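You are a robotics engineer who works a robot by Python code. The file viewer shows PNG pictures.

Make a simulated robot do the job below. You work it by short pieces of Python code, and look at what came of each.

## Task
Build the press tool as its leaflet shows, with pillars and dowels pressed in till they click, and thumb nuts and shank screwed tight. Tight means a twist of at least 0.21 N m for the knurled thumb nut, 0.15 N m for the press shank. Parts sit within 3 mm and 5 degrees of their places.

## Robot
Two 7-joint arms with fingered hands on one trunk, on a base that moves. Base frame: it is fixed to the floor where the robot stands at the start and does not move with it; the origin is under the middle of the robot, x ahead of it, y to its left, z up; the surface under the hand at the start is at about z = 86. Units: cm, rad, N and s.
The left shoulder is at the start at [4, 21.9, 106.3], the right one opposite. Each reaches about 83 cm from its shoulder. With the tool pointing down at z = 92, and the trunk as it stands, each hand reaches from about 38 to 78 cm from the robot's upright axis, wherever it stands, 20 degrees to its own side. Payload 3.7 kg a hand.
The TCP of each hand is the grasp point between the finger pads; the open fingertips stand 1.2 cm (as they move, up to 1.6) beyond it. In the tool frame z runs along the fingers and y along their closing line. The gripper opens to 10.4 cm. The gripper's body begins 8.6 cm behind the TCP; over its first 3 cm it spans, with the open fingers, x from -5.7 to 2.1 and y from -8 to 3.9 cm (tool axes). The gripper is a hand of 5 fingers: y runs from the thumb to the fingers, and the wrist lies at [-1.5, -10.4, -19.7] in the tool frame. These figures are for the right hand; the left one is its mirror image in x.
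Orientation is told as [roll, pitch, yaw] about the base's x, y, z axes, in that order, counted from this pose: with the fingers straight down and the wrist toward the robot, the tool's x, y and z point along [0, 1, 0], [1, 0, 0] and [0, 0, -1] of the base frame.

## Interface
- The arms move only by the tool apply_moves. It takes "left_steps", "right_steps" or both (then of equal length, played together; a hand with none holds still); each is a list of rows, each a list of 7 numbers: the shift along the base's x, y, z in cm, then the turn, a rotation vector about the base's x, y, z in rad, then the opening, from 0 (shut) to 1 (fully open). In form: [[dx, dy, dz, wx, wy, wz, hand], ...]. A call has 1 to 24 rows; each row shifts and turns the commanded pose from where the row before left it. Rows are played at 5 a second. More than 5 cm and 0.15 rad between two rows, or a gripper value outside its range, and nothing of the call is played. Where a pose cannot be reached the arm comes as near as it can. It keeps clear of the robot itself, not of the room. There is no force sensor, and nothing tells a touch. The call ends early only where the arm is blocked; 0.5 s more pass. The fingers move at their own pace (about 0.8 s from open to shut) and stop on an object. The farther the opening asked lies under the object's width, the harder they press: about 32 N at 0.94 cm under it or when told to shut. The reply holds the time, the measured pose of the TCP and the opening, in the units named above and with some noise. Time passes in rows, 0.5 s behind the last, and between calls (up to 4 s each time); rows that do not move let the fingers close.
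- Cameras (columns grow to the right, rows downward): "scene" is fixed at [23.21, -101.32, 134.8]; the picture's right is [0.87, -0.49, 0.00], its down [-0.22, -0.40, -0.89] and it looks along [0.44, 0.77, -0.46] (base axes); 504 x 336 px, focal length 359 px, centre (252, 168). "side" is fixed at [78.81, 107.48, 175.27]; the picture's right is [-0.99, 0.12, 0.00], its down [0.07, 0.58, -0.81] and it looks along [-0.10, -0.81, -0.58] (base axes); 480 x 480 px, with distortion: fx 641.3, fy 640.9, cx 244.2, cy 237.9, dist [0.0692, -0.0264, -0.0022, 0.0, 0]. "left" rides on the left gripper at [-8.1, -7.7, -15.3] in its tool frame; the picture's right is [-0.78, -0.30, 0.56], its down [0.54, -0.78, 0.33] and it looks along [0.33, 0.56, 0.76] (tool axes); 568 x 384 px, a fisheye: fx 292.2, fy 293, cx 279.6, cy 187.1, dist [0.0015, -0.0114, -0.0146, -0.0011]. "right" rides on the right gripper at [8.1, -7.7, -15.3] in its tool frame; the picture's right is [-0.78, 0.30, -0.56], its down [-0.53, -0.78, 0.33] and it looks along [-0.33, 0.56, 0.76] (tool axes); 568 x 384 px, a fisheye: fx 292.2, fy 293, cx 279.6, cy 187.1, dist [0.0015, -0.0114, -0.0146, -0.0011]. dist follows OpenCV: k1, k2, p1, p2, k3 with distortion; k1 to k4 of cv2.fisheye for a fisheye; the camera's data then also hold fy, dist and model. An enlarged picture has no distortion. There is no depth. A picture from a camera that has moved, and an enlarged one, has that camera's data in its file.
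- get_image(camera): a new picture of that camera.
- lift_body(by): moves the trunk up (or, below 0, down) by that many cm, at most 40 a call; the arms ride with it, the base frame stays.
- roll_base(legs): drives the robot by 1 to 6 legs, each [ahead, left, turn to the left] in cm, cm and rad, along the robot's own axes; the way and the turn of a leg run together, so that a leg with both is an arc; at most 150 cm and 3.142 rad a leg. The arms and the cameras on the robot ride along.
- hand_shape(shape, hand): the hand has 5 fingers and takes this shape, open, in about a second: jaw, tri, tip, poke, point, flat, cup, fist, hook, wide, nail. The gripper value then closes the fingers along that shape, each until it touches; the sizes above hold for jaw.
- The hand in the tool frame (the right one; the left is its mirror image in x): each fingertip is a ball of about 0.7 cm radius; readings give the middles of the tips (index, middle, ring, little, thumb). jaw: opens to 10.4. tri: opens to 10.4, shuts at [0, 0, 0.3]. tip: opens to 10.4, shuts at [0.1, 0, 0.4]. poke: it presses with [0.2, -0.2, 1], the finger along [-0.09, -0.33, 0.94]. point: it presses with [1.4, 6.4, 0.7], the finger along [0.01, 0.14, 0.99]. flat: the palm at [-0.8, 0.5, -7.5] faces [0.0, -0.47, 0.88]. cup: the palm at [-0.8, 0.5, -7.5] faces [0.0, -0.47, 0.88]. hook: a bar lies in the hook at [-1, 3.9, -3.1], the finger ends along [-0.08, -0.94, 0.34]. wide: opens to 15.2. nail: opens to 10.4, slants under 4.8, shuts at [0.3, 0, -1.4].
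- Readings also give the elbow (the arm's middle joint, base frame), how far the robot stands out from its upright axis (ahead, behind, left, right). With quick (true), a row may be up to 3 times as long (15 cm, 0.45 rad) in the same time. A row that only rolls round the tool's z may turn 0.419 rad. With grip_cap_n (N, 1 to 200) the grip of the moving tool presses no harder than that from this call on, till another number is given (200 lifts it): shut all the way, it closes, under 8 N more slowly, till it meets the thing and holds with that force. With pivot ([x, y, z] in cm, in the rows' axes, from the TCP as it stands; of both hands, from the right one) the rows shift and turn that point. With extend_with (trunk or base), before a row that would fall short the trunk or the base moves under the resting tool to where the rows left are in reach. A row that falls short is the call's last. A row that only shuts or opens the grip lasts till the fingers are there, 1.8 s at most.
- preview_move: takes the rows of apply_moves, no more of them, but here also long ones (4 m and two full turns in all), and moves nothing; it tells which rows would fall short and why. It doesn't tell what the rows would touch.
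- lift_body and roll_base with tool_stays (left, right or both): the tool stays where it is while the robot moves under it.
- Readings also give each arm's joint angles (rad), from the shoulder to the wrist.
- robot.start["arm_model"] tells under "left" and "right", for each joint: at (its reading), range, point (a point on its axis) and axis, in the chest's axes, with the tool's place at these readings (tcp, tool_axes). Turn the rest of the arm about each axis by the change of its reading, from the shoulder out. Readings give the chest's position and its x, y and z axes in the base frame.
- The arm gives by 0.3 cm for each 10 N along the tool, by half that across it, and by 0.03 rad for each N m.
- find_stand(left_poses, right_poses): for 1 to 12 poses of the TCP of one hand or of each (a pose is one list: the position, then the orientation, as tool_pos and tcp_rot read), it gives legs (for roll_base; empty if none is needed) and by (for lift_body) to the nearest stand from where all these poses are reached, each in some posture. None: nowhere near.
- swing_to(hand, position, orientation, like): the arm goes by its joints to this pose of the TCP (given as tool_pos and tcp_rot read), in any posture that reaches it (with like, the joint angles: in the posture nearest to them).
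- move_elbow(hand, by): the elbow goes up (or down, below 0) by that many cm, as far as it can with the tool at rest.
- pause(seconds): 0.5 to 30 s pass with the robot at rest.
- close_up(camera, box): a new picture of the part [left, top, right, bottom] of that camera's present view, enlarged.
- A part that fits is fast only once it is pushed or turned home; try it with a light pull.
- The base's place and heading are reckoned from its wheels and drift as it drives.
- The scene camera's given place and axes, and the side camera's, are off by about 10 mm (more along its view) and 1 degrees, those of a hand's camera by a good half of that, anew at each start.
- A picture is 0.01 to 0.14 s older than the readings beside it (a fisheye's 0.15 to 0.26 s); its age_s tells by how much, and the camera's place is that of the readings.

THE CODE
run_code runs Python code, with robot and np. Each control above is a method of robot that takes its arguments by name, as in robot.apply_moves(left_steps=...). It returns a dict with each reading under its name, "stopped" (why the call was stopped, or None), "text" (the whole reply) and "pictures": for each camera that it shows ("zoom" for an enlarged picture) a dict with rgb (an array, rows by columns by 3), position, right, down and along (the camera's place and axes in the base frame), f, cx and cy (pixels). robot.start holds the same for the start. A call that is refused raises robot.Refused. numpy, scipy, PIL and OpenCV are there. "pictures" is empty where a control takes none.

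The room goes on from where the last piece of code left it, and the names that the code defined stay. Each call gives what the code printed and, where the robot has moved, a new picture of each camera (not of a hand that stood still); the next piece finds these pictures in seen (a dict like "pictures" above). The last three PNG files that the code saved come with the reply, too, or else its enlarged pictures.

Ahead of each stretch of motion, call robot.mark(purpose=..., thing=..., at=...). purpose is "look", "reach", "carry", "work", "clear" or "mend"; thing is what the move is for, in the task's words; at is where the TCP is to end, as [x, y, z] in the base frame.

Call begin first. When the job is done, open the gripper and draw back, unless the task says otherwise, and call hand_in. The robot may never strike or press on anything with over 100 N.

Request:
begin()

```text
The code runs in /workdir/runs/start0.
t: 0.0
left_tool_pos: [42.76, 1.53, 119.39]
left_tcp_rot: [-0.001, 0.002, 0.001]
left_grip_width: 10.37
left_shape: jaw
left_fingertips: [[-0.61, 5.77, 0.31], [1.11, 5.94, 0.38], [2.88, 5.89, 0.03], [4.32, 5.63, -1.9], [0.0, -5.94, 0.17]]
left_joint angles: [2.096, 0.232, -1.093, 1.515, 1.415, -2.011, 1.222]
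left_elbow: [30.54, 27.53, 122.84]
right_tool_pos: [32.91, -34.01, 117.52]
right_tcp_rot: [0.002, 0.003, 0.0]
right_grip_width: 10.36
right_shape: jaw
right_fingertips: [[0.65, 5.82, 0.29], [-1.12, 5.87, 0.38], [-2.82, 5.88, 0.02], [-4.29, 5.64, -1.96], [0.11, -5.89, 0.2]]
right_joint angles: [2.227, 1.232, -1.11, 1.915, 1.744, -2.011, 0.723]
right_elbow: [13.05, -51.05, 114.54]
trunk travel left (down, up): [-30.0, 17.1]
robot x, y, heading: [-0.12, 0.24, -0.003]
stands out: [50.2, 39.9, 34.5, 58.6]
chest position: [0.02, -0.09, 106.23]
chest axes: [[1.0, 0.0, -0.0009], [0.0, 1.0, 0.0016], [0.0009, -0.0016, 1.0]]
at 0 s; pictures: scene, right, left, side
```

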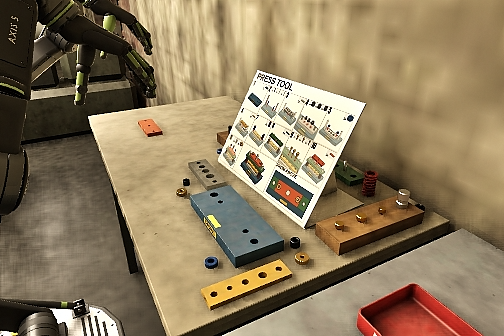

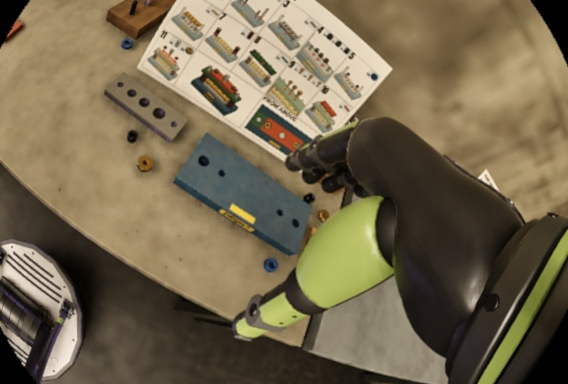

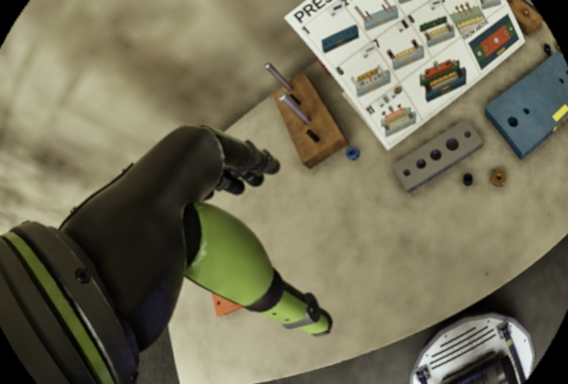

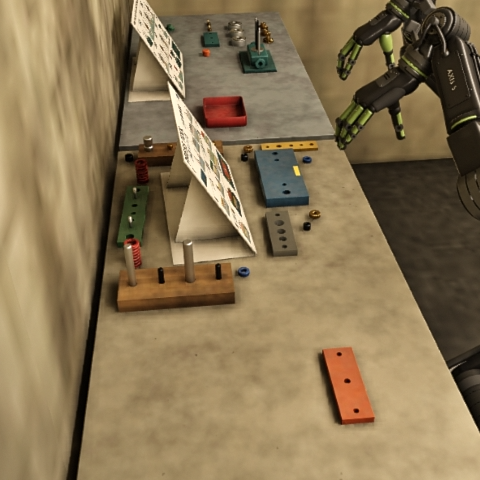

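```python
from PIL import Image
import cv2
print(robot.start.keys())
print(robot.start['arm_model'])
def save(p,name,scale=1):
    im=Image.fromarray(np.asarray(p['rgb']).astype(np.uint8))
    if scale!=1: im=im.resize((int(im.width*scale),int(im.height*scale)),Image.LANCZOS)
    im.save(name)
r=robot.close_up(camera='scene',box=[210,60,375,235]); print(r['text']); print(r['pictures']['zoom']['rgb'].shape, {k:v for k,v in r['pictures']['zoom'].items() if k!='rgb'})
save(r['pictures']['zoom'],'a.png')
r=robot.close_up(camera='right',box=[130,0,400,180]);save(r['pictures']['zoom'],'b.png')
r=robot.close_up(camera='left',box=[280,0,540,160]);save(r['pictures']['zoom'],'c.png')
```

```text
dict_keys(['stopped', 'text', 't', 'left_tool_pos', 'left_tcp_rot', 'left_grip_width', 'left_shape', 'left_fingertips', 'left_joint angles', 'left_elbow', 'right_tool_pos', 'right_tcp_rot', 'right_grip_width', 'right_shape', 'right_fingertips', 'right_joint angles', 'right_elbow', 'trunk travel left (down, up)', 'robot x, y, heading', 'stands out', 'chest position', 'chest axes', 'pictures', 'arm_model'])
{'left': {'at': [2.09614, 0.23195, -1.09223, 1.5146, 1.41476, -2.0101, 1.22086], 'range': [[-1.15192, 2.96706], [-0.40143, 2.56563], [-2.56563, 2.56563], [0.03491, 2.51327], [-2.86234, 2.86234], [-2.00713, 2.00713], [-3.00197, 3.00197]], 'point': [[3.9, 15.23, 0.04], [3.9, 22.09, 0.03], [11.91, 24.28, 4.67], [30.49, 27.67, 16.52], [32.1, 20.28, 22.4], [31.95, 3.38, 32.92], [35.27, 3.37, 28.53]], 'axis': [[0.0, -1.0, 0.0016], [-0.5023, 0.0014, 0.8647], [-0.8416, -0.2306, -0.4884], [0.5373, -0.4493, -0.7137], [0.0075, 0.8488, -0.5287], [-0.7496, -0.3452, -0.5647], [-0.6022, 0.0016, 0.7984]], 'slides': [False, False, False, False, False, False, False], 'tcp': [42.41, 1.84, 13.21], 'tool_axes':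 [[-0.0011, 1.0, -0.0028], [1.0, 0.0011, 0.0004], [0.0004, -0.0028, -1.0]]}, 'right': {'at': [2.22774, 1.23203, -1.1109, 1.91515, 1.74428, -2.01062, 0.72187], 'range': [[-1.15192, 2.96706], [-0.40143, 2.56563], [-2.56563, 2.56563], [0.03491, 2.51327], [-2.86234, 2.86234], [-2.00713, 2.00713], [-3.00197, 3.00197]], 'point': [[3.9, -14.89, 0.09], [3.9, -21.74, 0.1], [6.4, -30.71, 2.05], [13.04, -51.05, 8.33], [16.47, -47.0, 16.3], [22.15, -35.06, 31.18], [25.47, -35.07, 26.79]], 'axis': [[0.0, -1.0, 0.0016], [0.6114, -0.0013, -0.7913], [0.2629, -0.9429, 0.2047], [-0.8792, -0.1468, 0.4533], [0.2853, 0.5999, 0.7475], [0.5277, -0.7493, 0.4001], [0.6025, -0.0019, -0.7981]], 'slides': [False, False, False, False, False, False, False], 'tcp': [32.61, -33.6, 11.46], 'tool_axes': [[-0.0003, 1.0, -0.0026], [1.0, 0.0003, 0.0008], [0.0008, -0.0026, -1.0]]}}
1.92 times; it has an f, cx and cy of its own
(336, 504, 3) {'position': array([  23.21, -101.32,  134.8 ]), 'right': array([ 0.8694, -0.494 ,  0.    ]), 'down': array([-0.2249, -0.3959, -0.8903]), 'along': array([ 0.4398,  0.7741, -0.4553]), 'f': 689.3, 'cx': 174.2, 'cy': 207.4, 'age_s': 0.093}
at 0 s; pictures: a.png, b.png, c.png
```

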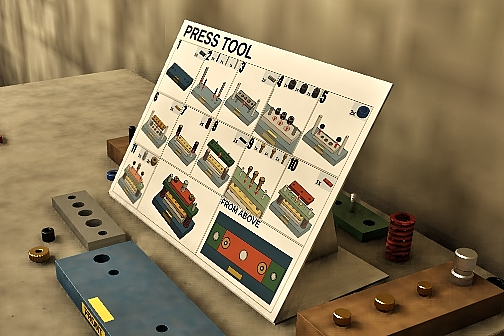

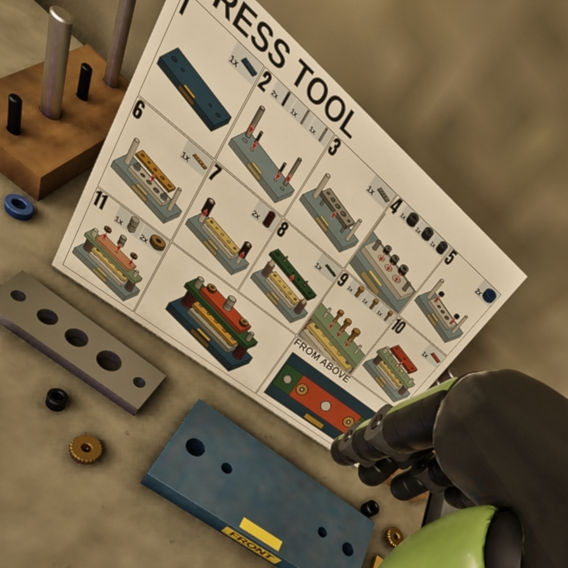

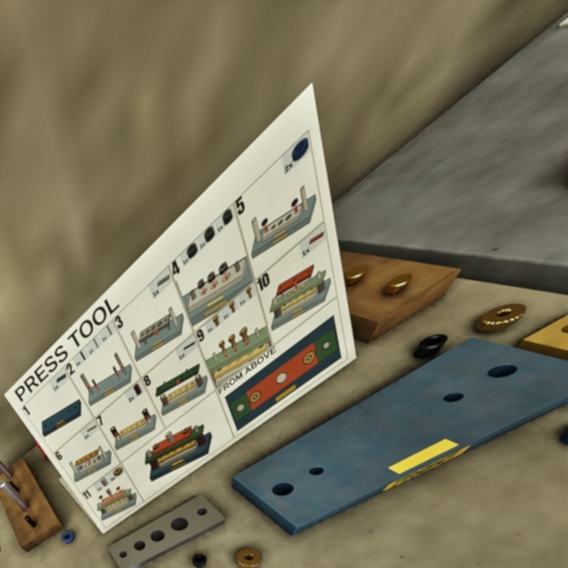

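```python
def zoom(cam,box,name=None,scale=1):
    r=robot.close_up(camera=cam,box=[int(b) for b in box]); p=r['pictures']['zoom']
    if name: save(p,name,scale)
    return p
zoom('right',[165,0,265,75],'a.png',1.6)
zoom('right',[255,10,355,110],'b.png',1.6)
zoom('right',[300,30,400,130],'c.png',1.6)
```

```text
at 0 s; pictures: a.png, b.png, c.png
```

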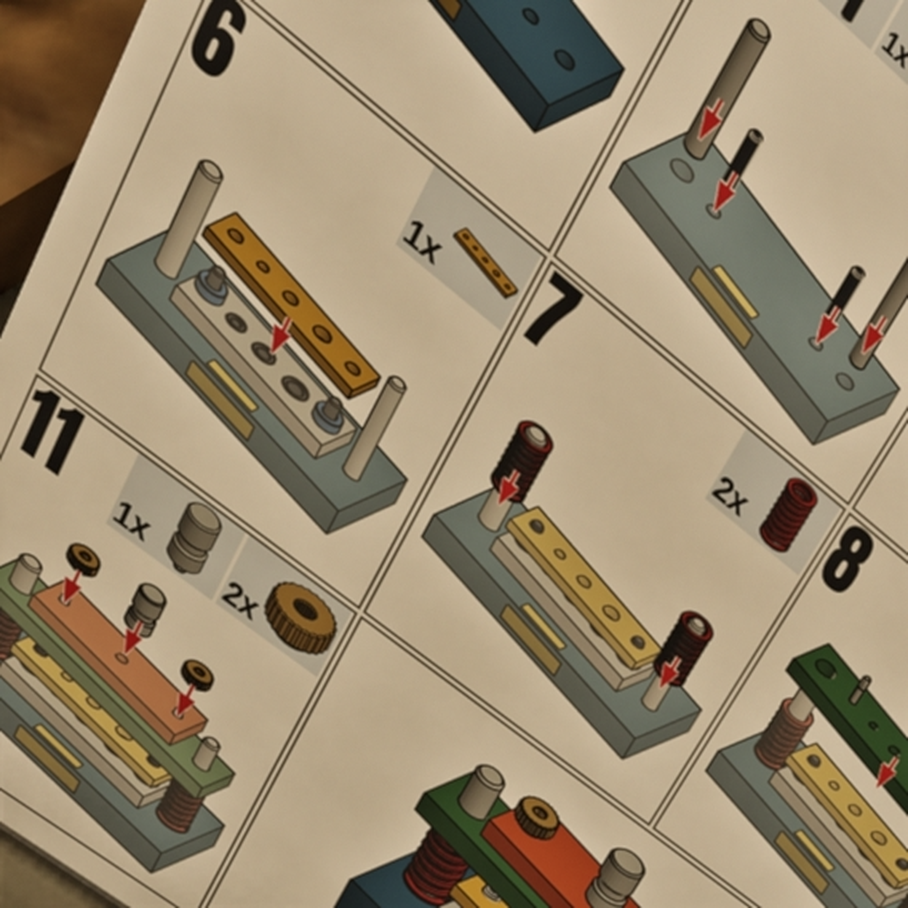

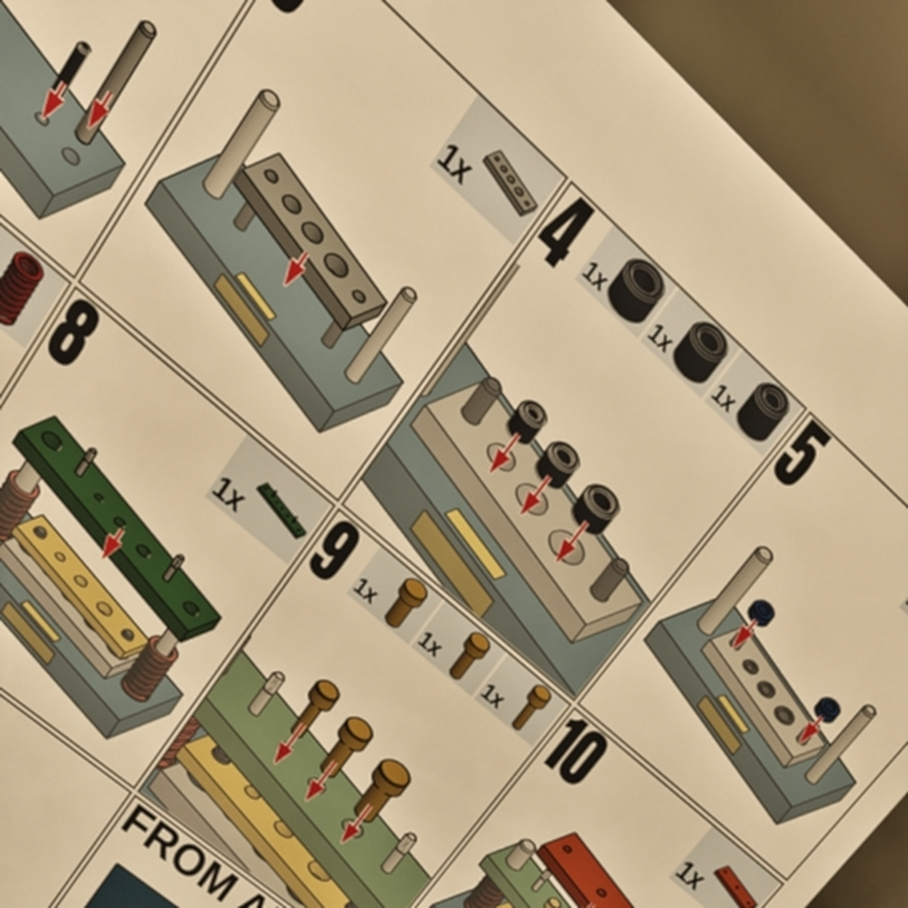

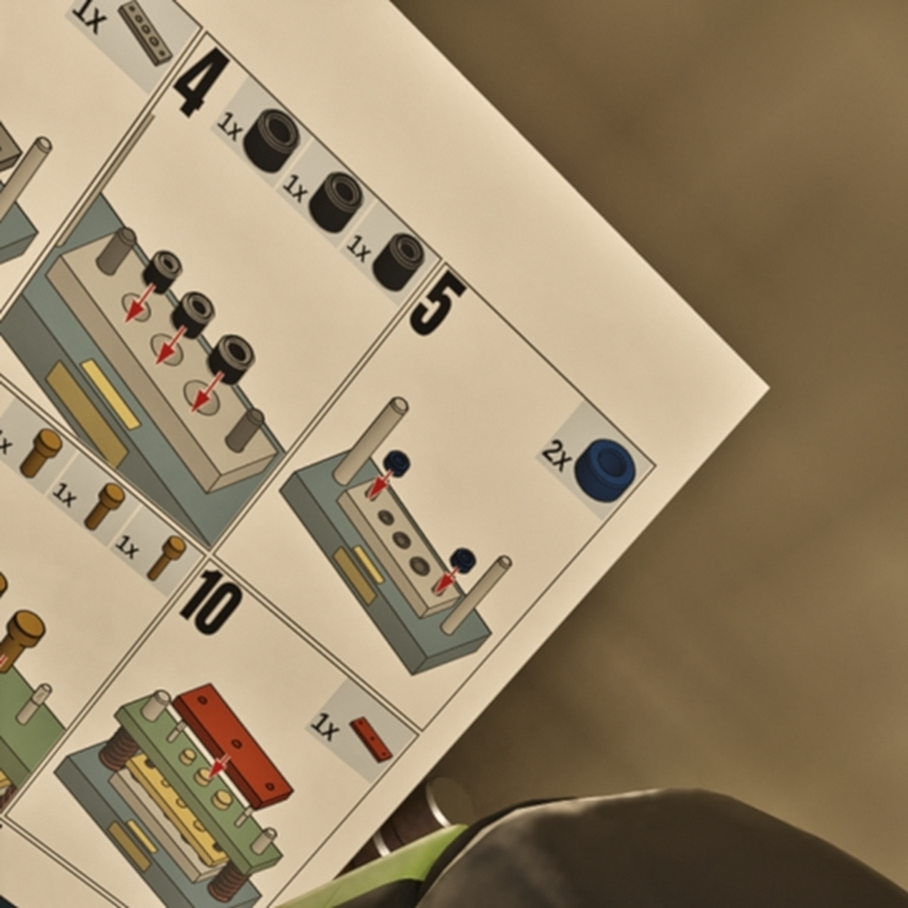

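```python
zoom('right',[200,0,290,30],'a.png',1.6)
zoom('right',[175,50,275,130],'b.png',1.6)
zoom('left',[455,10,530,80],'c.png',1.6)
```

```text
at 0 s; pictures: a.png, b.png, c.png
```

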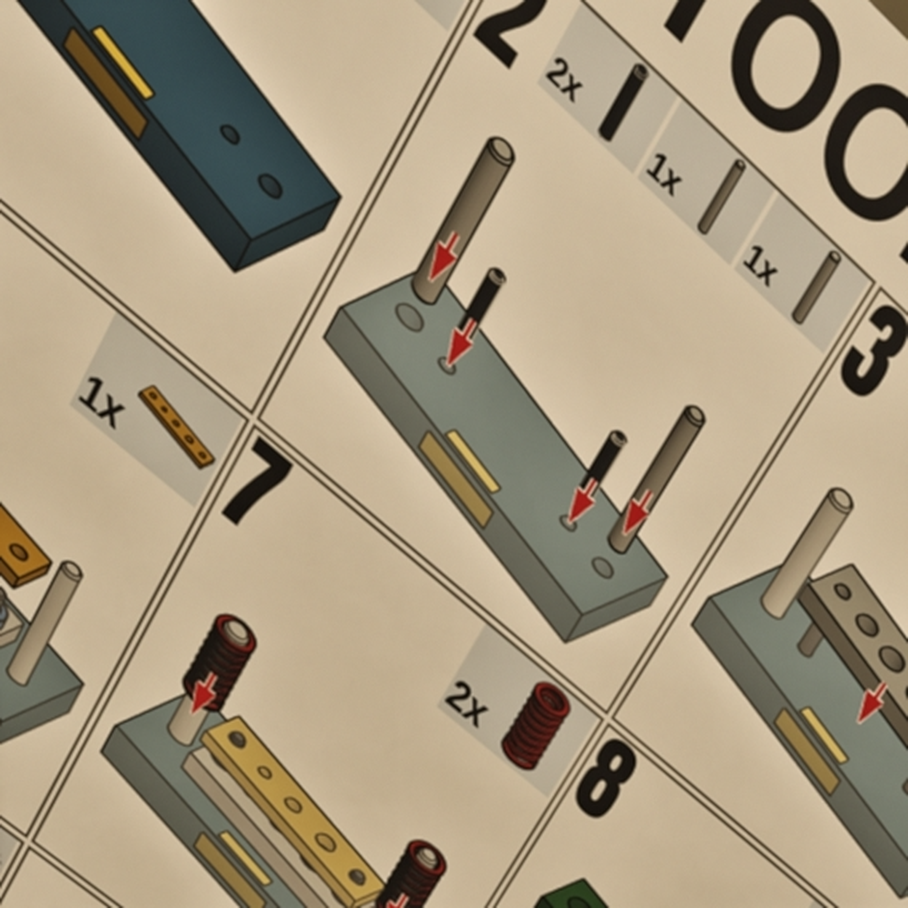

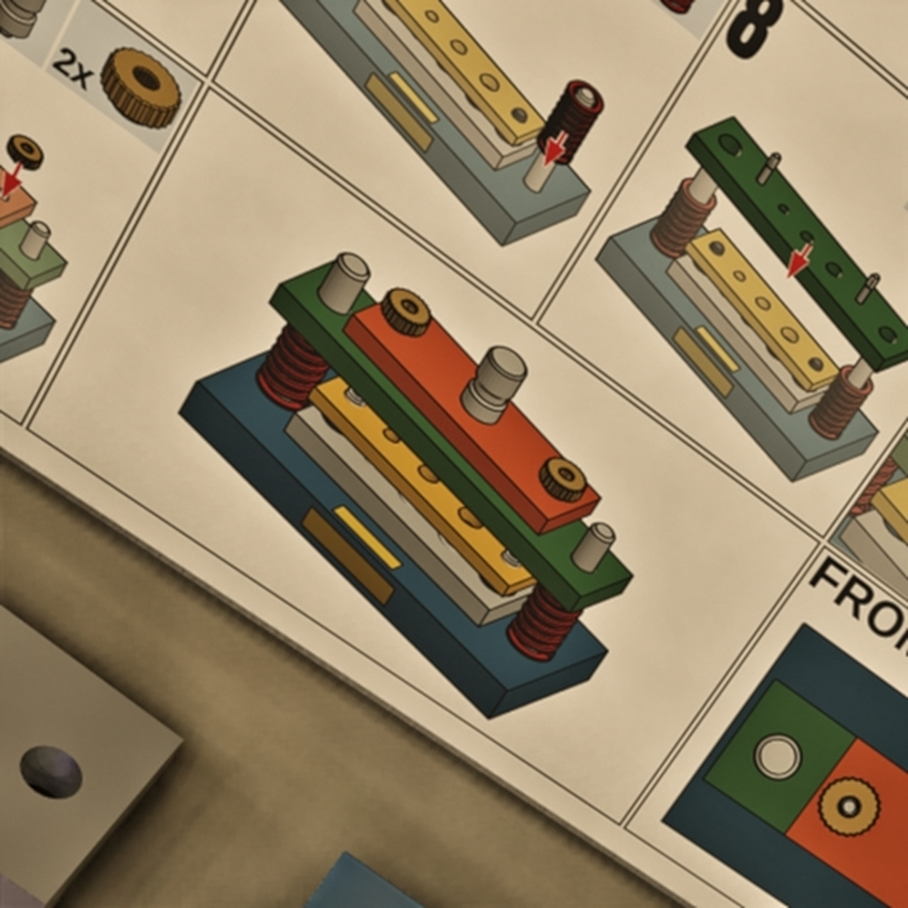

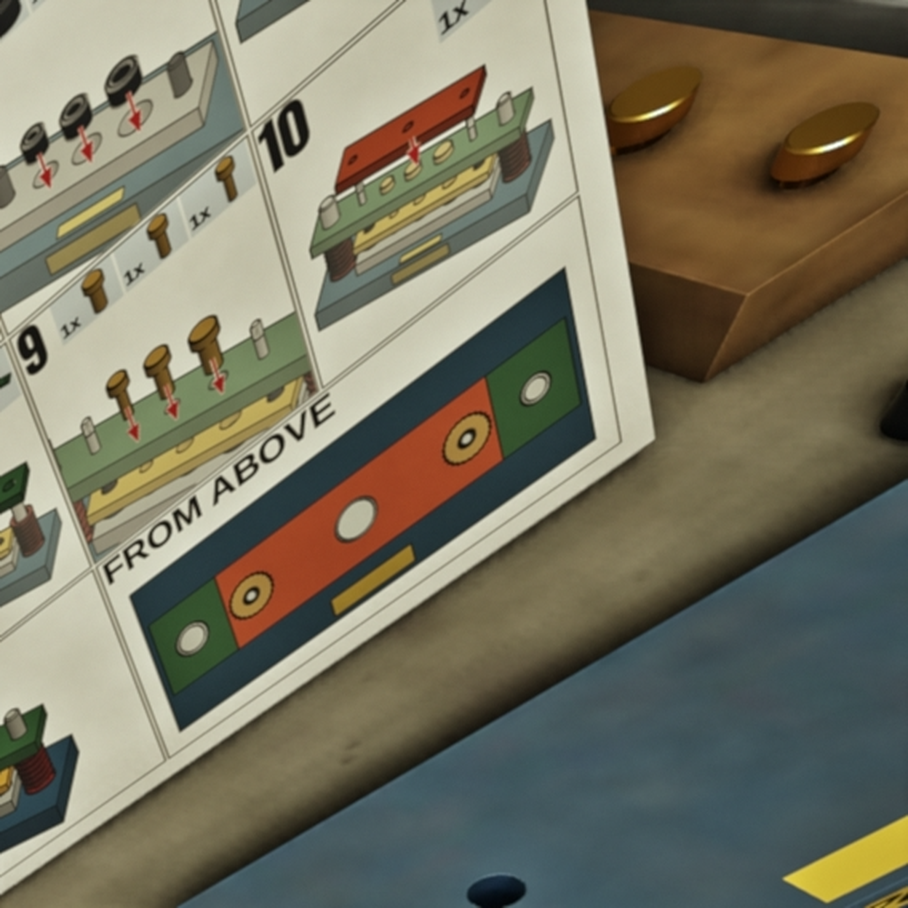

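```python
zoom('side',[105,120,225,240],'a.png',2)
zoom('side',[105,215,265,325],'b.png',2)
zoom('side',[225,130,345,270],'c.png',2)
```

```text
at 0 s; pictures: a.png, b.png, c.png
```

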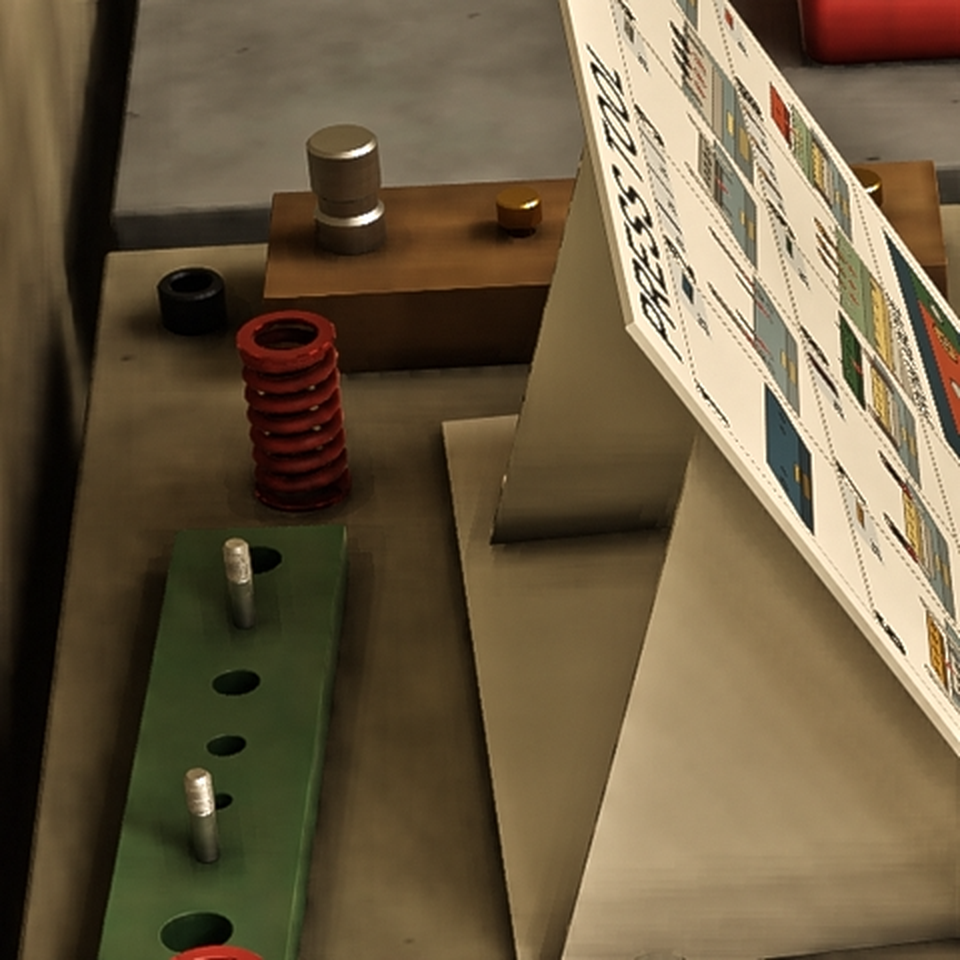

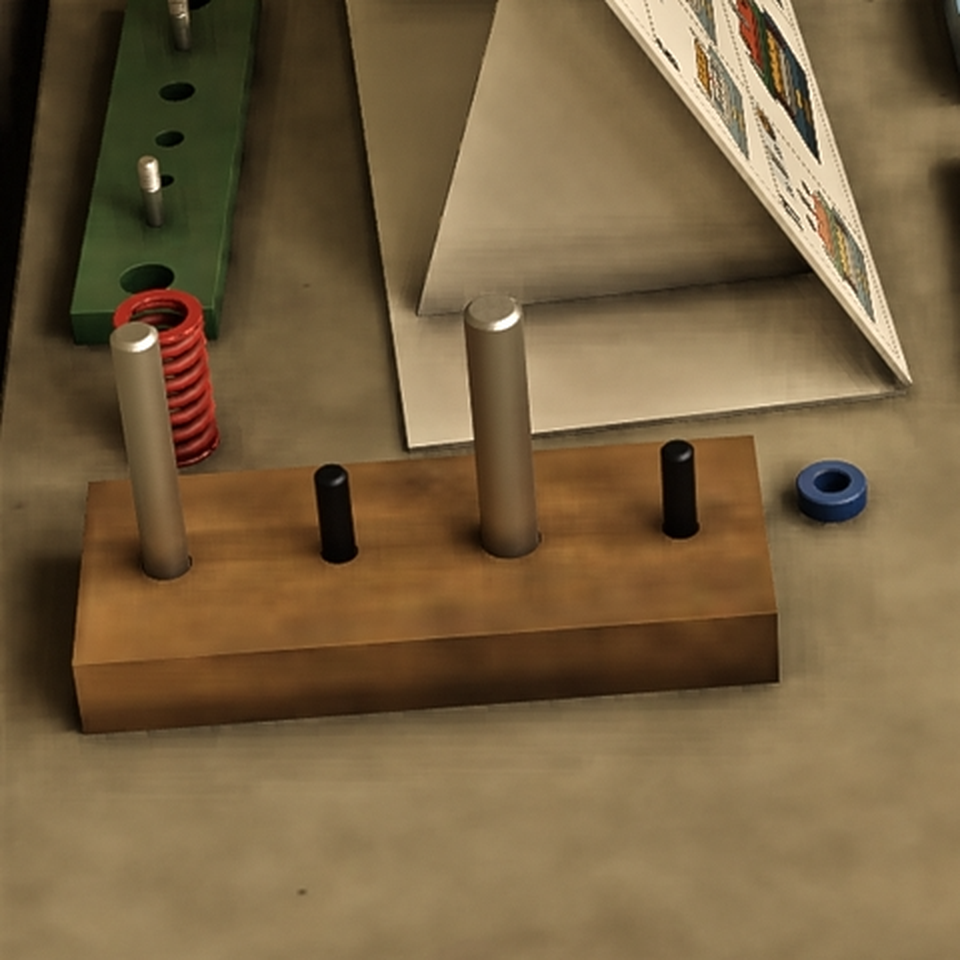

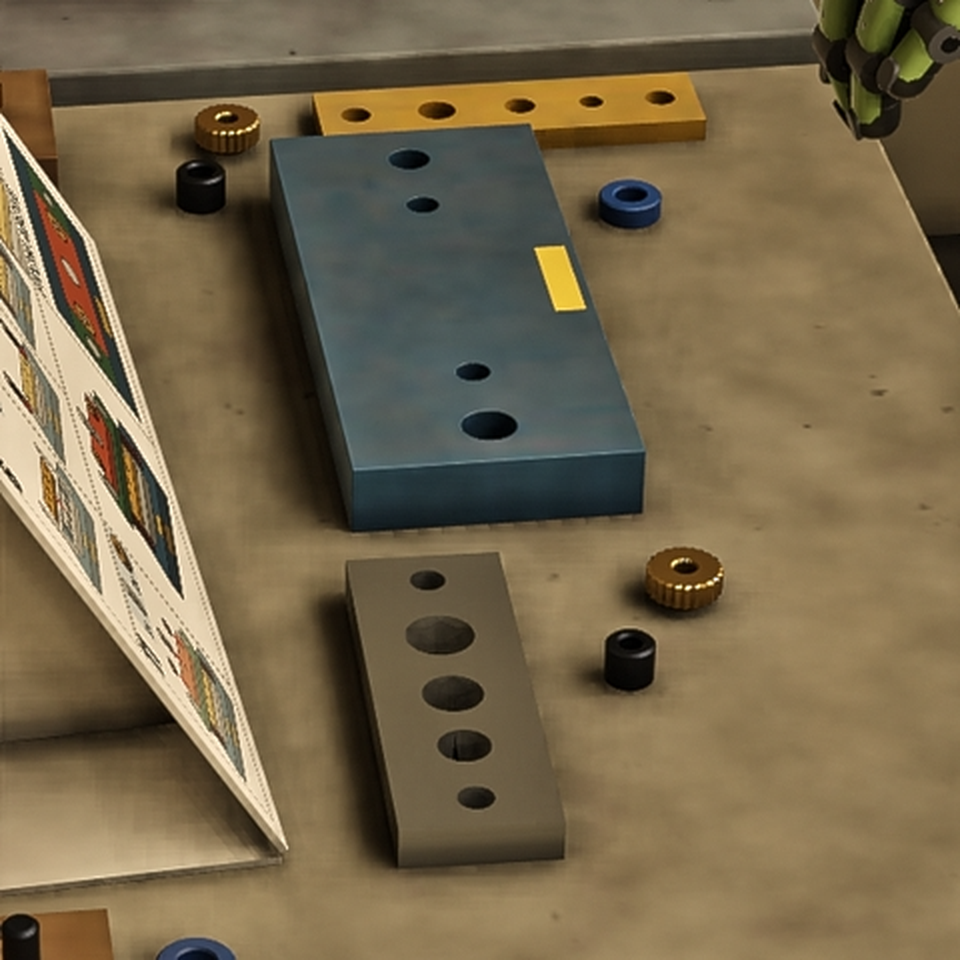

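```python
zoom('scene',[305,150,435,260],'a.png',2)
zoom('scene',[190,220,330,315],'b.png',2)
zoom('scene',[160,140,280,220],'c.png',2)
```

```text
at 0 s; pictures: a.png, b.png, c.png
```

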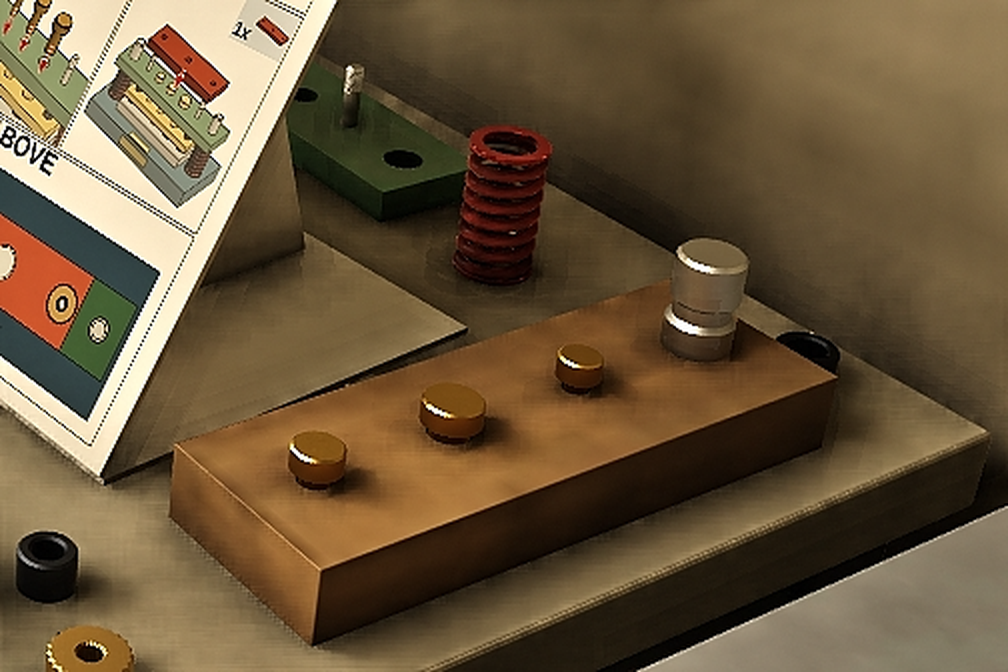

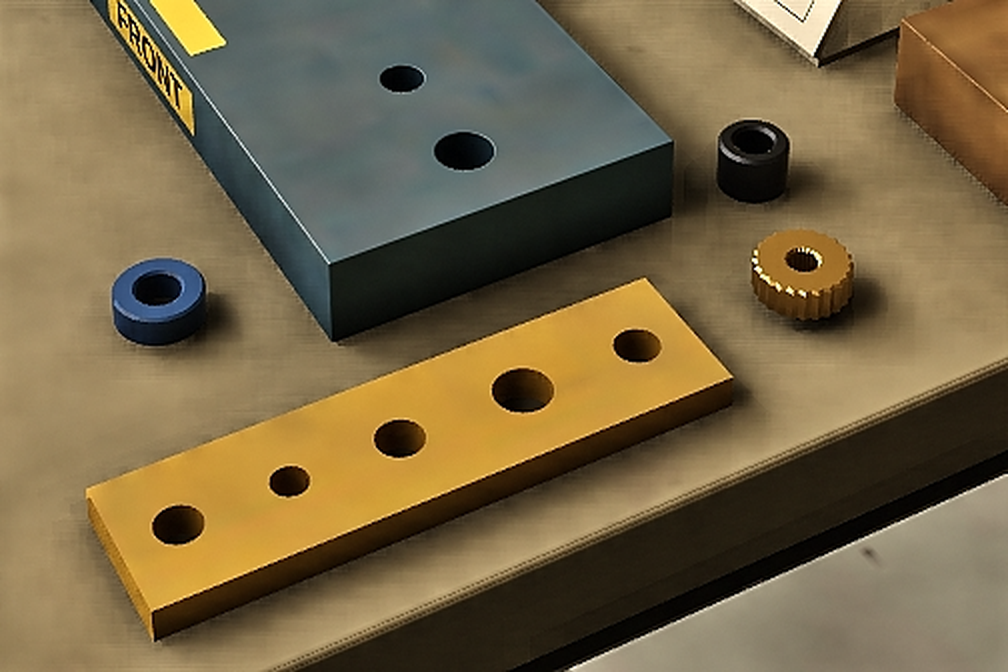

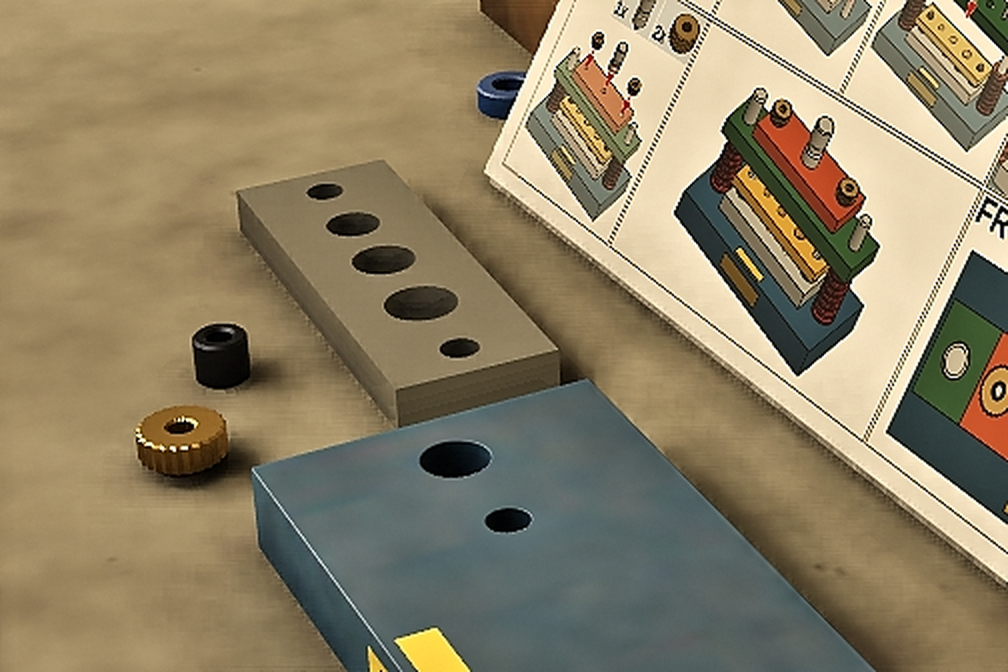

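```python
import time, os
print(os.getcwd(), os.listdir('.'))
for c,p in robot.start['pictures'].items():
    print(c,{k:(v if k!='rgb' else v.shape) for k,v in p.items()})
p=zoom('right',[175,50,275,130]); print({k:(v if k!='rgb' else v.shape) for k,v in p.items()})
r=robot.get_image(camera='right'); print(r.keys()); print(r['text']); print({k:(v if k!='rgb' else v.shape) for k,v in r['pictures']['right'].items()})
print([m for m in dir(robot) if not m.startswith('_')])
print(robot.start['right_tool_pos'], robot.start['right_tcp_rot'], robot.start['right_joint angles'])
for i in range(4):
    r=robot.get_image(camera='right'); p=r['pictures']['right']; print(p['position'],p['along'],p['right'])
```

```text
/workdir/runs/start0 ['now.json', '.link', '.new', 'a.png', '.mark', 'c.png', '.shown', 'printed.txt', 'pics', 'b.png']
scene {'position': array([  23.21, -101.32,  134.8 ]), 'right': array([ 0.8694, -0.494 ,  0.    ]), 'down': array([-0.2249, -0.3959, -0.8903]), 'along': array([ 0.4398,  0.7741, -0.4553]), 'f': 359.0, 'cx': 252.0, 'cy': 168.0, 'age_s': 0.093, 'rgb': (336, 504, 3)}
right {'position': array([ 25.11, -25.81, 132.61]), 'right': array([ 0.2957, -0.7766,  0.5562]), 'down': array([-0.7772, -0.5341, -0.3327]), 'along': array([ 0.5555, -0.334 , -0.7615]), 'f': 292.2, 'cx': 279.6, 'cy': 187.1, 'fy': 293.0, 'dist': array([ 0.0015, -0.0114, -0.0146, -0.0011]), 'model': 'fisheye', 'age_s': 0.218, 'rgb': (384, 568, 3)}
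left {'position': array([ 34.87,  -6.74, 134.58]), 'right': array([-0.2974, -0.7763, -0.5558]), 'down': array([-0.7786,  0.5341, -0.3294]), 'along': array([ 0.5527,  0.3348, -0.7633]), 'f': 292.2, 'cx': 279.6, 'cy': 187.1, 'fy': 293.0, 'dist': array([ 0.0015, -0.0114, -0.0146, -0.0011]), 'model': 'fisheye', 'age_s': 0.24, 'rgb': (384, 568, 3)}
side {'position': array([ 78.81, 107.48, 175.27]), 'right': array([-0.9929,  0.1193,  0.    ]), 'down': array([ 0.0694,  0.5775, -0.8134]), 'along': array([-0.097 , -0.8076, -0.5817]), 'f': 641.3, 'cx': 244.2, 'cy': 237.9, 'fy': 640.9, 'dist': array([ 0.0692, -0.0264, -0.0022,  0.    ,  0.    ]), 'model': 'radial', 'age_s': 0.089, 'rgb': (480, 480, 3)}
{'position': array([ 25.11, -25.81, 132.61]), 'right': array([ 0.2957, -0.7766,  0.5562]), 'down': array([-0.7772, -0.5341, -0.3327]), 'along': array([ 0.5555, -0.334 , -0.7615]), 'f': 1453.7, 'cx': 590.9, 'cy': 813.8, 'age_s': 0.218, 'rgb': (568, 568, 3)}
dict_keys(['stopped', 'text', 'taken', 'pictures'])
taken
{'position': array([ 25.11, -25.81, 132.61]), 'right': array([ 0.2957, -0.7766,  0.5562]), 'down': array([-0.7772, -0.5341, -0.3327]), 'along': array([ 0.5555, -0.334 , -0.7615]), 'f': 292.2, 'cx': 279.6, 'cy': 187.1, 'fy': 293.0, 'dist': array([ 0.0015, -0.0114, -0.0146, -0.0011]), 'model': 'fisheye', 'age_s': 0.218, 'rgb': (384, 568, 3)}
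['Refused', 'start']
[32.91, -34.01, 117.52] [0.002, 0.003, 0.0] [2.227, 1.232, -1.11, 1.915, 1.744, -2.011, 0.723]
[ 25.11 -25.81 132.61] [ 0.5555 -0.334  -0.7615] [ 0.2957 -0.7766  0.5562]
[ 25.11 -25.81 132.61] [ 0.5555 -0.334  -0.7615] [ 0.2957 -0.7766  0.5562]
[ 25.11 -25.81 132.61] [ 0.5555 -0.334  -0.7615] [ 0.2957 -0.7766  0.5562]
[ 25.11 -25.81 132.61] [ 0.5555 -0.334  -0.7615] [ 0.2957 -0.7766  0.5562]
at 0 s; pictures: 017_zoom.png
```

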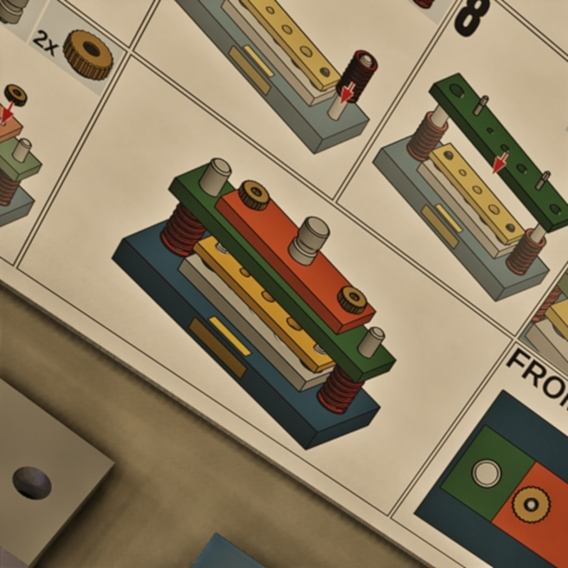

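```python
lib = r'''
import numpy as np, cv2, pickle, time
from PIL import Image, ImageDraw
from scipy.spatial.transform import Rotation as Rot
from scipy.optimize import least_squares
from scipy import ndimage as ndi
np.set_printoptions(precision=3,suppress=True,linewidth=160)
A=lambda *a: np.array(a[0] if len(a)==1 else a,float)
R0=np.array([[0,1,0],[1,0,0],[0,0,-1.]]).T
def rpy2R(r): return Rot.from_euler('xyz',r).as_matrix()@R0
def R2rpy(R): return Rot.from_matrix(R@R0.T).as_euler('xyz')
def rv(v): return Rot.from_rotvec(v).as_matrix()
def Rz(a): return rv([0,0,a])
def Rx(a): return rv([a,0,0])
def Ry(a): return rv([0,a,0])
if 'CORR' not in globals():
    CORR={c:np.zeros(6) for c in ['scene','side','left','right']}
def campose(p,corr=None):
    R=np.array([p['right'],p['down'],p['along']],float).T
    u,_,vt=np.linalg.svd(R); R=u@vt
    c=(corr or CORR)[p['cam']]
    t=np.array(p['position'],float)+R@c[3:]
    R=R@rv(c[:3])
    d=p.get('delta')
    if d is not None:
        t=t+d[3:]; R=rv(d[:3])@R
    return R,t
def proj(p,X,corr=None):
    R,t=campose(p,corr); X=np.asarray(X,float); q=(X-t)@R
    x=q[...,0]/q[...,2]; y=q[...,1]/q[...,2]; m=p.get('model')
    if m=='fisheye':
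        rr=np.hypot(q[...,0],q[...,1]); th=np.arctan2(rr,q[...,2]); k=p['dist']
        td=th*(1+k[0]*th**2+k[1]*th**4+k[2]*th**6+k[3]*th**8); x=q[...,0]/rr*td; y=q[...,1]/rr*td
    elif m=='radial':
        k=p['dist']; r2=x*x+y*y; s=1+k[0]*r2+k[1]*r2**2+k[4]*r2**3
        x,y=x*s+2*k[2]*x*y+k[3]*(r2+2*x*x), y*s+k[2]*(r2+2*y*y)+2*k[3]*x*y
    return np.stack([p['f']*x+p['cx'],p.get('fy',p['f'])*y+p['cy']],-1)
def ray(p,uv,corr=None):
    R,t=campose(p,corr); uv=np.asarray(uv,float); m=p.get('model')
    x=(uv[...,0]-p['cx'])/p['f']; y=(uv[...,1]-p['cy'])/p.get('fy',p['f'])
    if m=='fisheye':
        td=np.hypot(x,y)+1e-12; th=td.copy(); k=p['dist']
        for i in range(20): th=td/(1+k[0]*th**2+k[1]*th**4+k[2]*th**6+k[3]*th**8)
        d=np.stack([x/td*np.sin(th),y/td*np.sin(th),np.cos(th)],-1)
    else:
        if m=='radial':
            k=p['dist']; x0,y0=x,y
            for i in range(10):
                r2=x*x+y*y; s=1+k[0]*r2+k[1]*r2**2+k[4]*r2**3
                x,y=(x0-2*k[2]*x*y-k[3]*(r2+2*x*x))/s,(y0-k[2]*(r2+2*y*y)-2*k[3]*x*y)/s
        d=np.stack([x,y,np.ones_like(x)],-1); d=d/np.linalg.norm(d,axis=-1,keepdims=True)
    return t,d@R.T
def onz(p,uv,z):
    t,d=ray(p,uv); return t+d*((z-t[2])/d[...,2])[...,None]
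def tri(obs):
    M=np.zeros((3,3)); b=np.zeros(3); rs=[]
    for p,uv in obs:
        t,d=ray(p,uv); P=np.eye(3)-np.outer(d,d); M+=P; b+=P@t; rs.append((t,P))
    X=np.linalg.solve(M,b); return X,[round(float(np.linalg.norm(P@(X-t))),3) for t,P in rs]
def save(p,name,scale=1):
    a=p['rgb'] if isinstance(p,dict) else p
    im=Image.fromarray(np.asarray(a).astype(np.uint8))
    if scale!=1: im=im.resize((int(im.width*scale),int(im.height*scale)),Image.LANCZOS)
    im.save(name)
def pic(cam):
    p=dict(robot.get_image(camera=cam)['pictures'][cam]); p['cam']=cam; return p
def zoom(cam,box,name=None,scale=1):
    p=dict(robot.close_up(camera=cam,box=[int(round(b)) for b in box])['pictures']['zoom']); p['cam']=cam
    if name: save(p,name,scale)
    return p
'''
open('lib.py','w').write(lib); exec(lib)
P0={c:pic(c) for c in ['scene','side','left','right']}
pts={'hPL':dict(scene=(213.5,195.5),side=(286,192),right=(203,160),left=(512,121)),
'hDL':dict(scene=(220.5,202.5),side=(284,184),right=(222,172),left=(524,110)),
'hDR':dict(scene=(246,231),side=(277,160),right=(280,212)),
'hPR':dict(scene=(254,241),side=(276,153),right=(295,223)),
'nutL':dict(scene=(181,190),side=(315,213),right=(145,162),left=(498,176)),
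'bushS':dict(scene=(186,180),side=(307,224),right=(132,135),left=(467,178)),
'spR':dict(scene=(211,260),side=(308,158),right=(270,263)),
'nutR':dict(scene=(301.5,256),side=(248,148),right=(323,214)),
'bushM':dict(scene=(295,239),side=(244,155),right=(309,197)),
'spL':dict(side=(244,270),right=(127,44),left=(352,152)),
'redc':dict(scene=(150,126),side=(347,381)),
'pilThick':dict(side=(187,243),left=(282,98)),
'pilThin':dict(side=(127,247),left=(268,65)),
'dow1':dict(side=(218,266),left=(309,131)),
'shank':dict(side=(148,138),scene=(404,191)),
'sprR':dict(side=(141,162),scene=(371,173)),
'leafTL':dict(scene=(258,69),side=(181,160),left=(285,17)),
'leafTR':dict(scene=(366,103),side=(170,82),right=(392,69)),
'leafBL':dict(scene=(218,160),side=(257,254),right=(137,68),left=(388,150)),
}
for k,v in pts.items(): print(k,*tri([(P0[c],uv) for c,uv in v.items()]))
```

```text
hPL [ 52.035 -30.259  89.009] [0.834, 0.715, 0.826, 0.122]
hDL [ 52.093 -34.085  89.059] [0.853, 0.894, 0.689, 0.102]
hDR [ 51.795 -47.305  89.135] [0.669, 0.794, 0.603]
hPR [ 51.5   -51.124  89.247] [0.682, 0.832, 0.628]
nutL [ 46.326 -21.931  87.786] [0.855, 0.734, 0.668, 0.181]
bushS [ 49.233 -17.33   87.76 ] [0.992, 0.753, 0.699, 0.087]
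spR [ 42.511 -49.921  87.453] [0.767, 0.967, 0.746]
nutR [ 58.377 -58.12   87.651] [0.533, 0.661, 0.603]
bushM [ 60.053 -53.418  87.873] [0.608, 0.67, 0.651]
spL [65.784 -2.505 87.621] [0.241, 0.22, 0.384]
redc [52.113 30.679 86.763] [1.174, 1.174]
pilThick [77.721  1.868 98.837] [0.09, 0.09]
pilThin [89.857  1.222 98.598] [0.095, 0.095]
dow1 [71.866  1.777 92.649] [0.311, 0.311]
shank [ 86.475 -57.912  93.381] [0.515, 0.515]
sprR [ 88.448 -46.435  92.147] [0.51, 0.51]
leafTL [ 77.87   -8.205 112.29 ] [0.327, 0.146, 0.386]
leafTR [ 79.629 -48.962 112.725] [0.733, 0.765, 0.592]
leafBL [62.613 -8.639 86.732] [1.051, 0.714, 0.723, 0.207]
at 0 s; pictures: none, as the robot has not moved
```

```python
lib2 = r'''
SIG={'scene':A(.0175,.0175,.0175,.8,.8,1.4),'side':A(.0175,.0175,.0175,.8,.8,1.4),'left':A(.009,.009,.009,.45,.45,.7),'right':A(.009,.009,.009,.45,.45,.7)}
def zoomat(cam,X,half=None,name=None,scale=1,base=None):
    p=base or pic(cam); u,v=proj(p,X); H,W=p['rgb'].shape[:2]
    if cam=='scene': hw,hh=42,28
    elif cam=='side': hw,hh=40,40
    else: hw,hh=40,40
    if half: hh=hh*half/hw; hw=half
    if not(0<=u<W and 0<=v<H): return None
    u=min(max(u,hw),W-hw); v=min(max(v,hh),H-hh)
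    return zoom(cam,[u-hw,v-hh,u+hw,v+hh],name,scale)
def gray(p):
    if 'g' not in p: p['g']=ndi.gaussian_filter(p['rgb'].astype(np.float32).mean(2),0.7)
    return p['g']
def circ(X,r,n=48,a0=0,a1=2*np.pi,R=None):
    a=np.linspace(a0,a1,n,endpoint=False); d=np.stack([np.cos(a),np.sin(a),0*a],1)
    if R is not None: d=d@R.T
    return np.asarray(X)+r*d
def edges(p,U,N,w,sign=0,img=None):
    g=gray(p) if img is None else img
    s=np.arange(-w,w+.01,.25); S=U[:,None,:]+s[None,:,None]*N[:,None,:]
    if g.ndim==2:
        I=ndi.map_coordinates(g,[S[...,1]-.5,S[...,0]-.5],order=1,mode='nearest')
        D=ndi.gaussian_filter1d(I,3,axis=1,order=1)*4
        D=np.abs(D) if sign==0 else D*sign
    else:
        D=0
        for c in range(3):
            I=ndi.map_coordinates(g[...,c],[S[...,1]-.5,S[...,0]-.5],order=1,mode='nearest')
            D=D+(ndi.gaussian_filter1d(I,4,axis=1,order=1)*4)**2
        D=np.sqrt(D/3)
    k=np.clip(D.argmax(1),1,len(s)-2); i=np.arange(len(U))
    a,b,c=D[i,k-1],D[i,k],D[i,k+1]; off=np.clip((a-c)/(2*(a-2*b+c)-1e-9),-1,1)
    return U+(s[k]+.25*off)[:,None]*N, b
def fitcirc(p,X,r,w=8,sign=1,fixr=False,it=3,arc=None,img=None):
    X=np.array(X,float); r0=r
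    a0,a1=arc if arc else (0,2*np.pi)
    for k in range(it):
        U=proj(p,circ(X,r,64,a0,a1)); T=proj(p,circ(X,r,64,a0+.01,a1+.01))-U; N=np.stack([T[:,1],-T[:,0]],1); N/=np.linalg.norm(N,axis=1,keepdims=True)
        N*=np.sign(((U-proj(p,X))*N).sum(1))[:,None]
        E,st=edges(p,U,N,max(w/(1.7**k),2.5),sign,img)
        Q=onz(p,E,X[2])[:,:2]
        sc=np.abs(((proj(p,circ(X,r+.01,64,a0,a1))-U)*N).sum(1))/.01
        wt=np.clip(st/np.percentile(st,70),0.05,1)
        f=lambda v:(np.linalg.norm(Q-v[:2],axis=1)-(r0 if fixr else v[2]))*sc*wt
        s=least_squares(f,[X[0],X[1],r],loss='cauchy',f_scale=.6)
        X[:2]=s.x[:2]; r=r0 if fixr else s.x[2]
    return X,r,float(np.median(np.abs(s.fun/wt))),E
def draw(p,items,scale=2,name=None,crop=None):
    im=Image.fromarray(p['rgb'].astype(np.uint8)); im=im.resize((int(im.width*scale),int(im.height*scale)),Image.BICUBIC); d=ImageDraw.Draw(im)
    for it in items:
        kind,P=it[0],np.asarray(it[1],float); col=it[2] if len(it)>2 else (0,255,0)
        U=(proj(p,P) if P.shape[-1]==3 else P).reshape(-1,2)*scale
        if kind=='pts':
            for u in U: d.ellipse([u[0]-1,u[1]-1,u[0]+1,u[1]+1],fill=col)
        elif kind=='x':
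            for u in U: d.line([u[0]-6,u[1],u[0]+6,u[1]],fill=col); d.line([u[0],u[1]-6,u[0],u[1]+6],fill=col)
        elif kind=='loop': d.line([tuple(u) for u in U]+[tuple(U[0])],fill=col)
        elif kind=='line': d.line([tuple(u) for u in U],fill=col)
    if crop is not None: im=im.crop([int(c*scale) for c in crop])
    if name: im.save(name)
    return im
def sheet(ims,name,cols=3):
    ims=[Image.fromarray(i['rgb']) if isinstance(i,dict) else i for i in ims if i is not None]
    w=max(i.width for i in ims); h=max(i.height for i in ims); rows=-(-len(ims)//cols)
    S=Image.new('RGB',(w*min(cols,len(ims)),h*rows))
    for k,i in enumerate(ims): S.paste(i,((k%cols)*w,(k//cols)*h))
    S.save(name)
'''
open('lib2.py','w').write(lib2); exec(lib2)
pts['leafTL']=dict(scene=(258,69),side=(181,160),left=(285,17))
names=[k for k in pts if k not in('leafTL','leafTR')]
cams=['scene','side','left','right']
def res(v):
    corr={c:v[6*i:6*i+6] for i,c in enumerate(cams)}; out=[np.concatenate([corr[c]/SIG[c] for c in cams])]
    for j,k in enumerate(names):
        for c,uv in pts[k].items(): out.append((proj(P0[c],v[24+3*j:27+3*j],corr)-A(uv)-.5)/1.0)
    return np.concatenate(out)
v0=np.concatenate([np.zeros(24)]+[tri([(P0[c],uv) for c,uv in pts[k].items()])[0] for k in names])
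s=least_squares(res,v0,loss='soft_l1')
for i,c in enumerate(cams): CORR[c]=s.x[6*i:6*i+6]; print(c,CORR[c])
L={k:s.x[24+3*j:27+3*j] for j,k in enumerate(names)}
for k in names: print(k,L[k],[np.round(proj(P0[c],L[k])-A(uv)-.5,1).tolist() for c,uv in pts[k].items()])
ims=[]
for c in cams:
    for k in ['hPL','hPR']:
        z=zoomat(c,L[k]); 
        if z: ims.append(draw(z,[('x',A([L[q] for q in ['hPL','hDL','hDR','hPR']]))],1))
sheet(ims,'a.png',4)
```

```text
scene [ 0.003 -0.014  0.008  0.271 -0.246  0.485]
side [ 0.    -0.004  0.011 -0.094  0.278  0.519]
left [ 0.001 -0.004  0.002 -0.245  0.073 -0.093]
right [-0.001  0.001  0.003  0.098  0.284  0.149]
hPL [ 52.008 -30.036  88.986] [[0.6, -1.0], [0.6, 0.3], [0.1, 0.8], [-0.4, -0.0]]
hDL [ 52.076 -33.872  89.018] [[0.4, -0.9], [-0.3, 0.5], [-0.6, 0.5], [0.6, -0.4]]
hDR [ 51.725 -47.11   89.14 ] [[0.1, 0.0], [-0.3, -0.5], [-0.4, 0.1]]
hPR [ 51.439 -50.904  89.243] [[-0.2, 0.1], [-0.5, -0.3], [-0.2, 0.0]]
nutL [ 46.331 -21.748  87.718] [[0.3, 0.2], [0.1, -0.5], [0.2, 0.0], [-0.3, 0.4]]
bushS [ 49.23  -17.115  87.665] [[-0.1, 0.1], [0.3, 0.1], [0.3, -0.2], [-0.0, 0.1]]
spR [ 42.51  -49.642  87.385] [[-0.3, -0.2], [-0.5, 0.5], [0.3, 0.2]]
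nutR [ 58.213 -57.848  87.676] [[0.3, 0.0], [0.4, -0.2], [-0.2, -0.2]]
bushM [ 59.895 -53.167  87.877] [[-0.1, 0.3], [0.7, 0.2], [0.4, -0.7]]
spL [66.362 -2.472 86.983] [[-0.1, 0.1], [0.2, -0.6], [0.5, 0.4]]
redc [52.154 31.718 87.234] [[-0.6, 0.0], [-0.3, 0.0]]
pilThick [78.215  2.189 98.723] [[0.6, 0.7], [-0.1, -1.1]]
pilThin [90.286  1.518 98.604] [[0.0, 0.1], [-0.0, -0.1]]
dow1 [72.397  2.115 92.446] [[-0.5, -0.4], [0.1, 0.7]]
shank [ 86.557 -56.926  93.33 ] [[-0.2, -0.2], [-0.2, 0.1]]
sprR [ 88.503 -45.412  92.15 ] [[-0.0, -0.0], [-0.0, 0.0]]
leafBL [62.62  -8.427 86.649] [[-0.2, 0.6], [-0.0, -0.3], [-0.0, 0.0], [-0.3, -0.1]]
at 0 s; pictures: none, as the robot has not moved
```

```python
import matplotlib
print(matplotlib.__version__)
```

```text
Traceback (most recent call last):
  File "code9", line 2, in <module>
    import matplotlib
ModuleNotFoundError: No module named 'matplotlib'
at 0 s; pictures: none, as the robot has not moved
```

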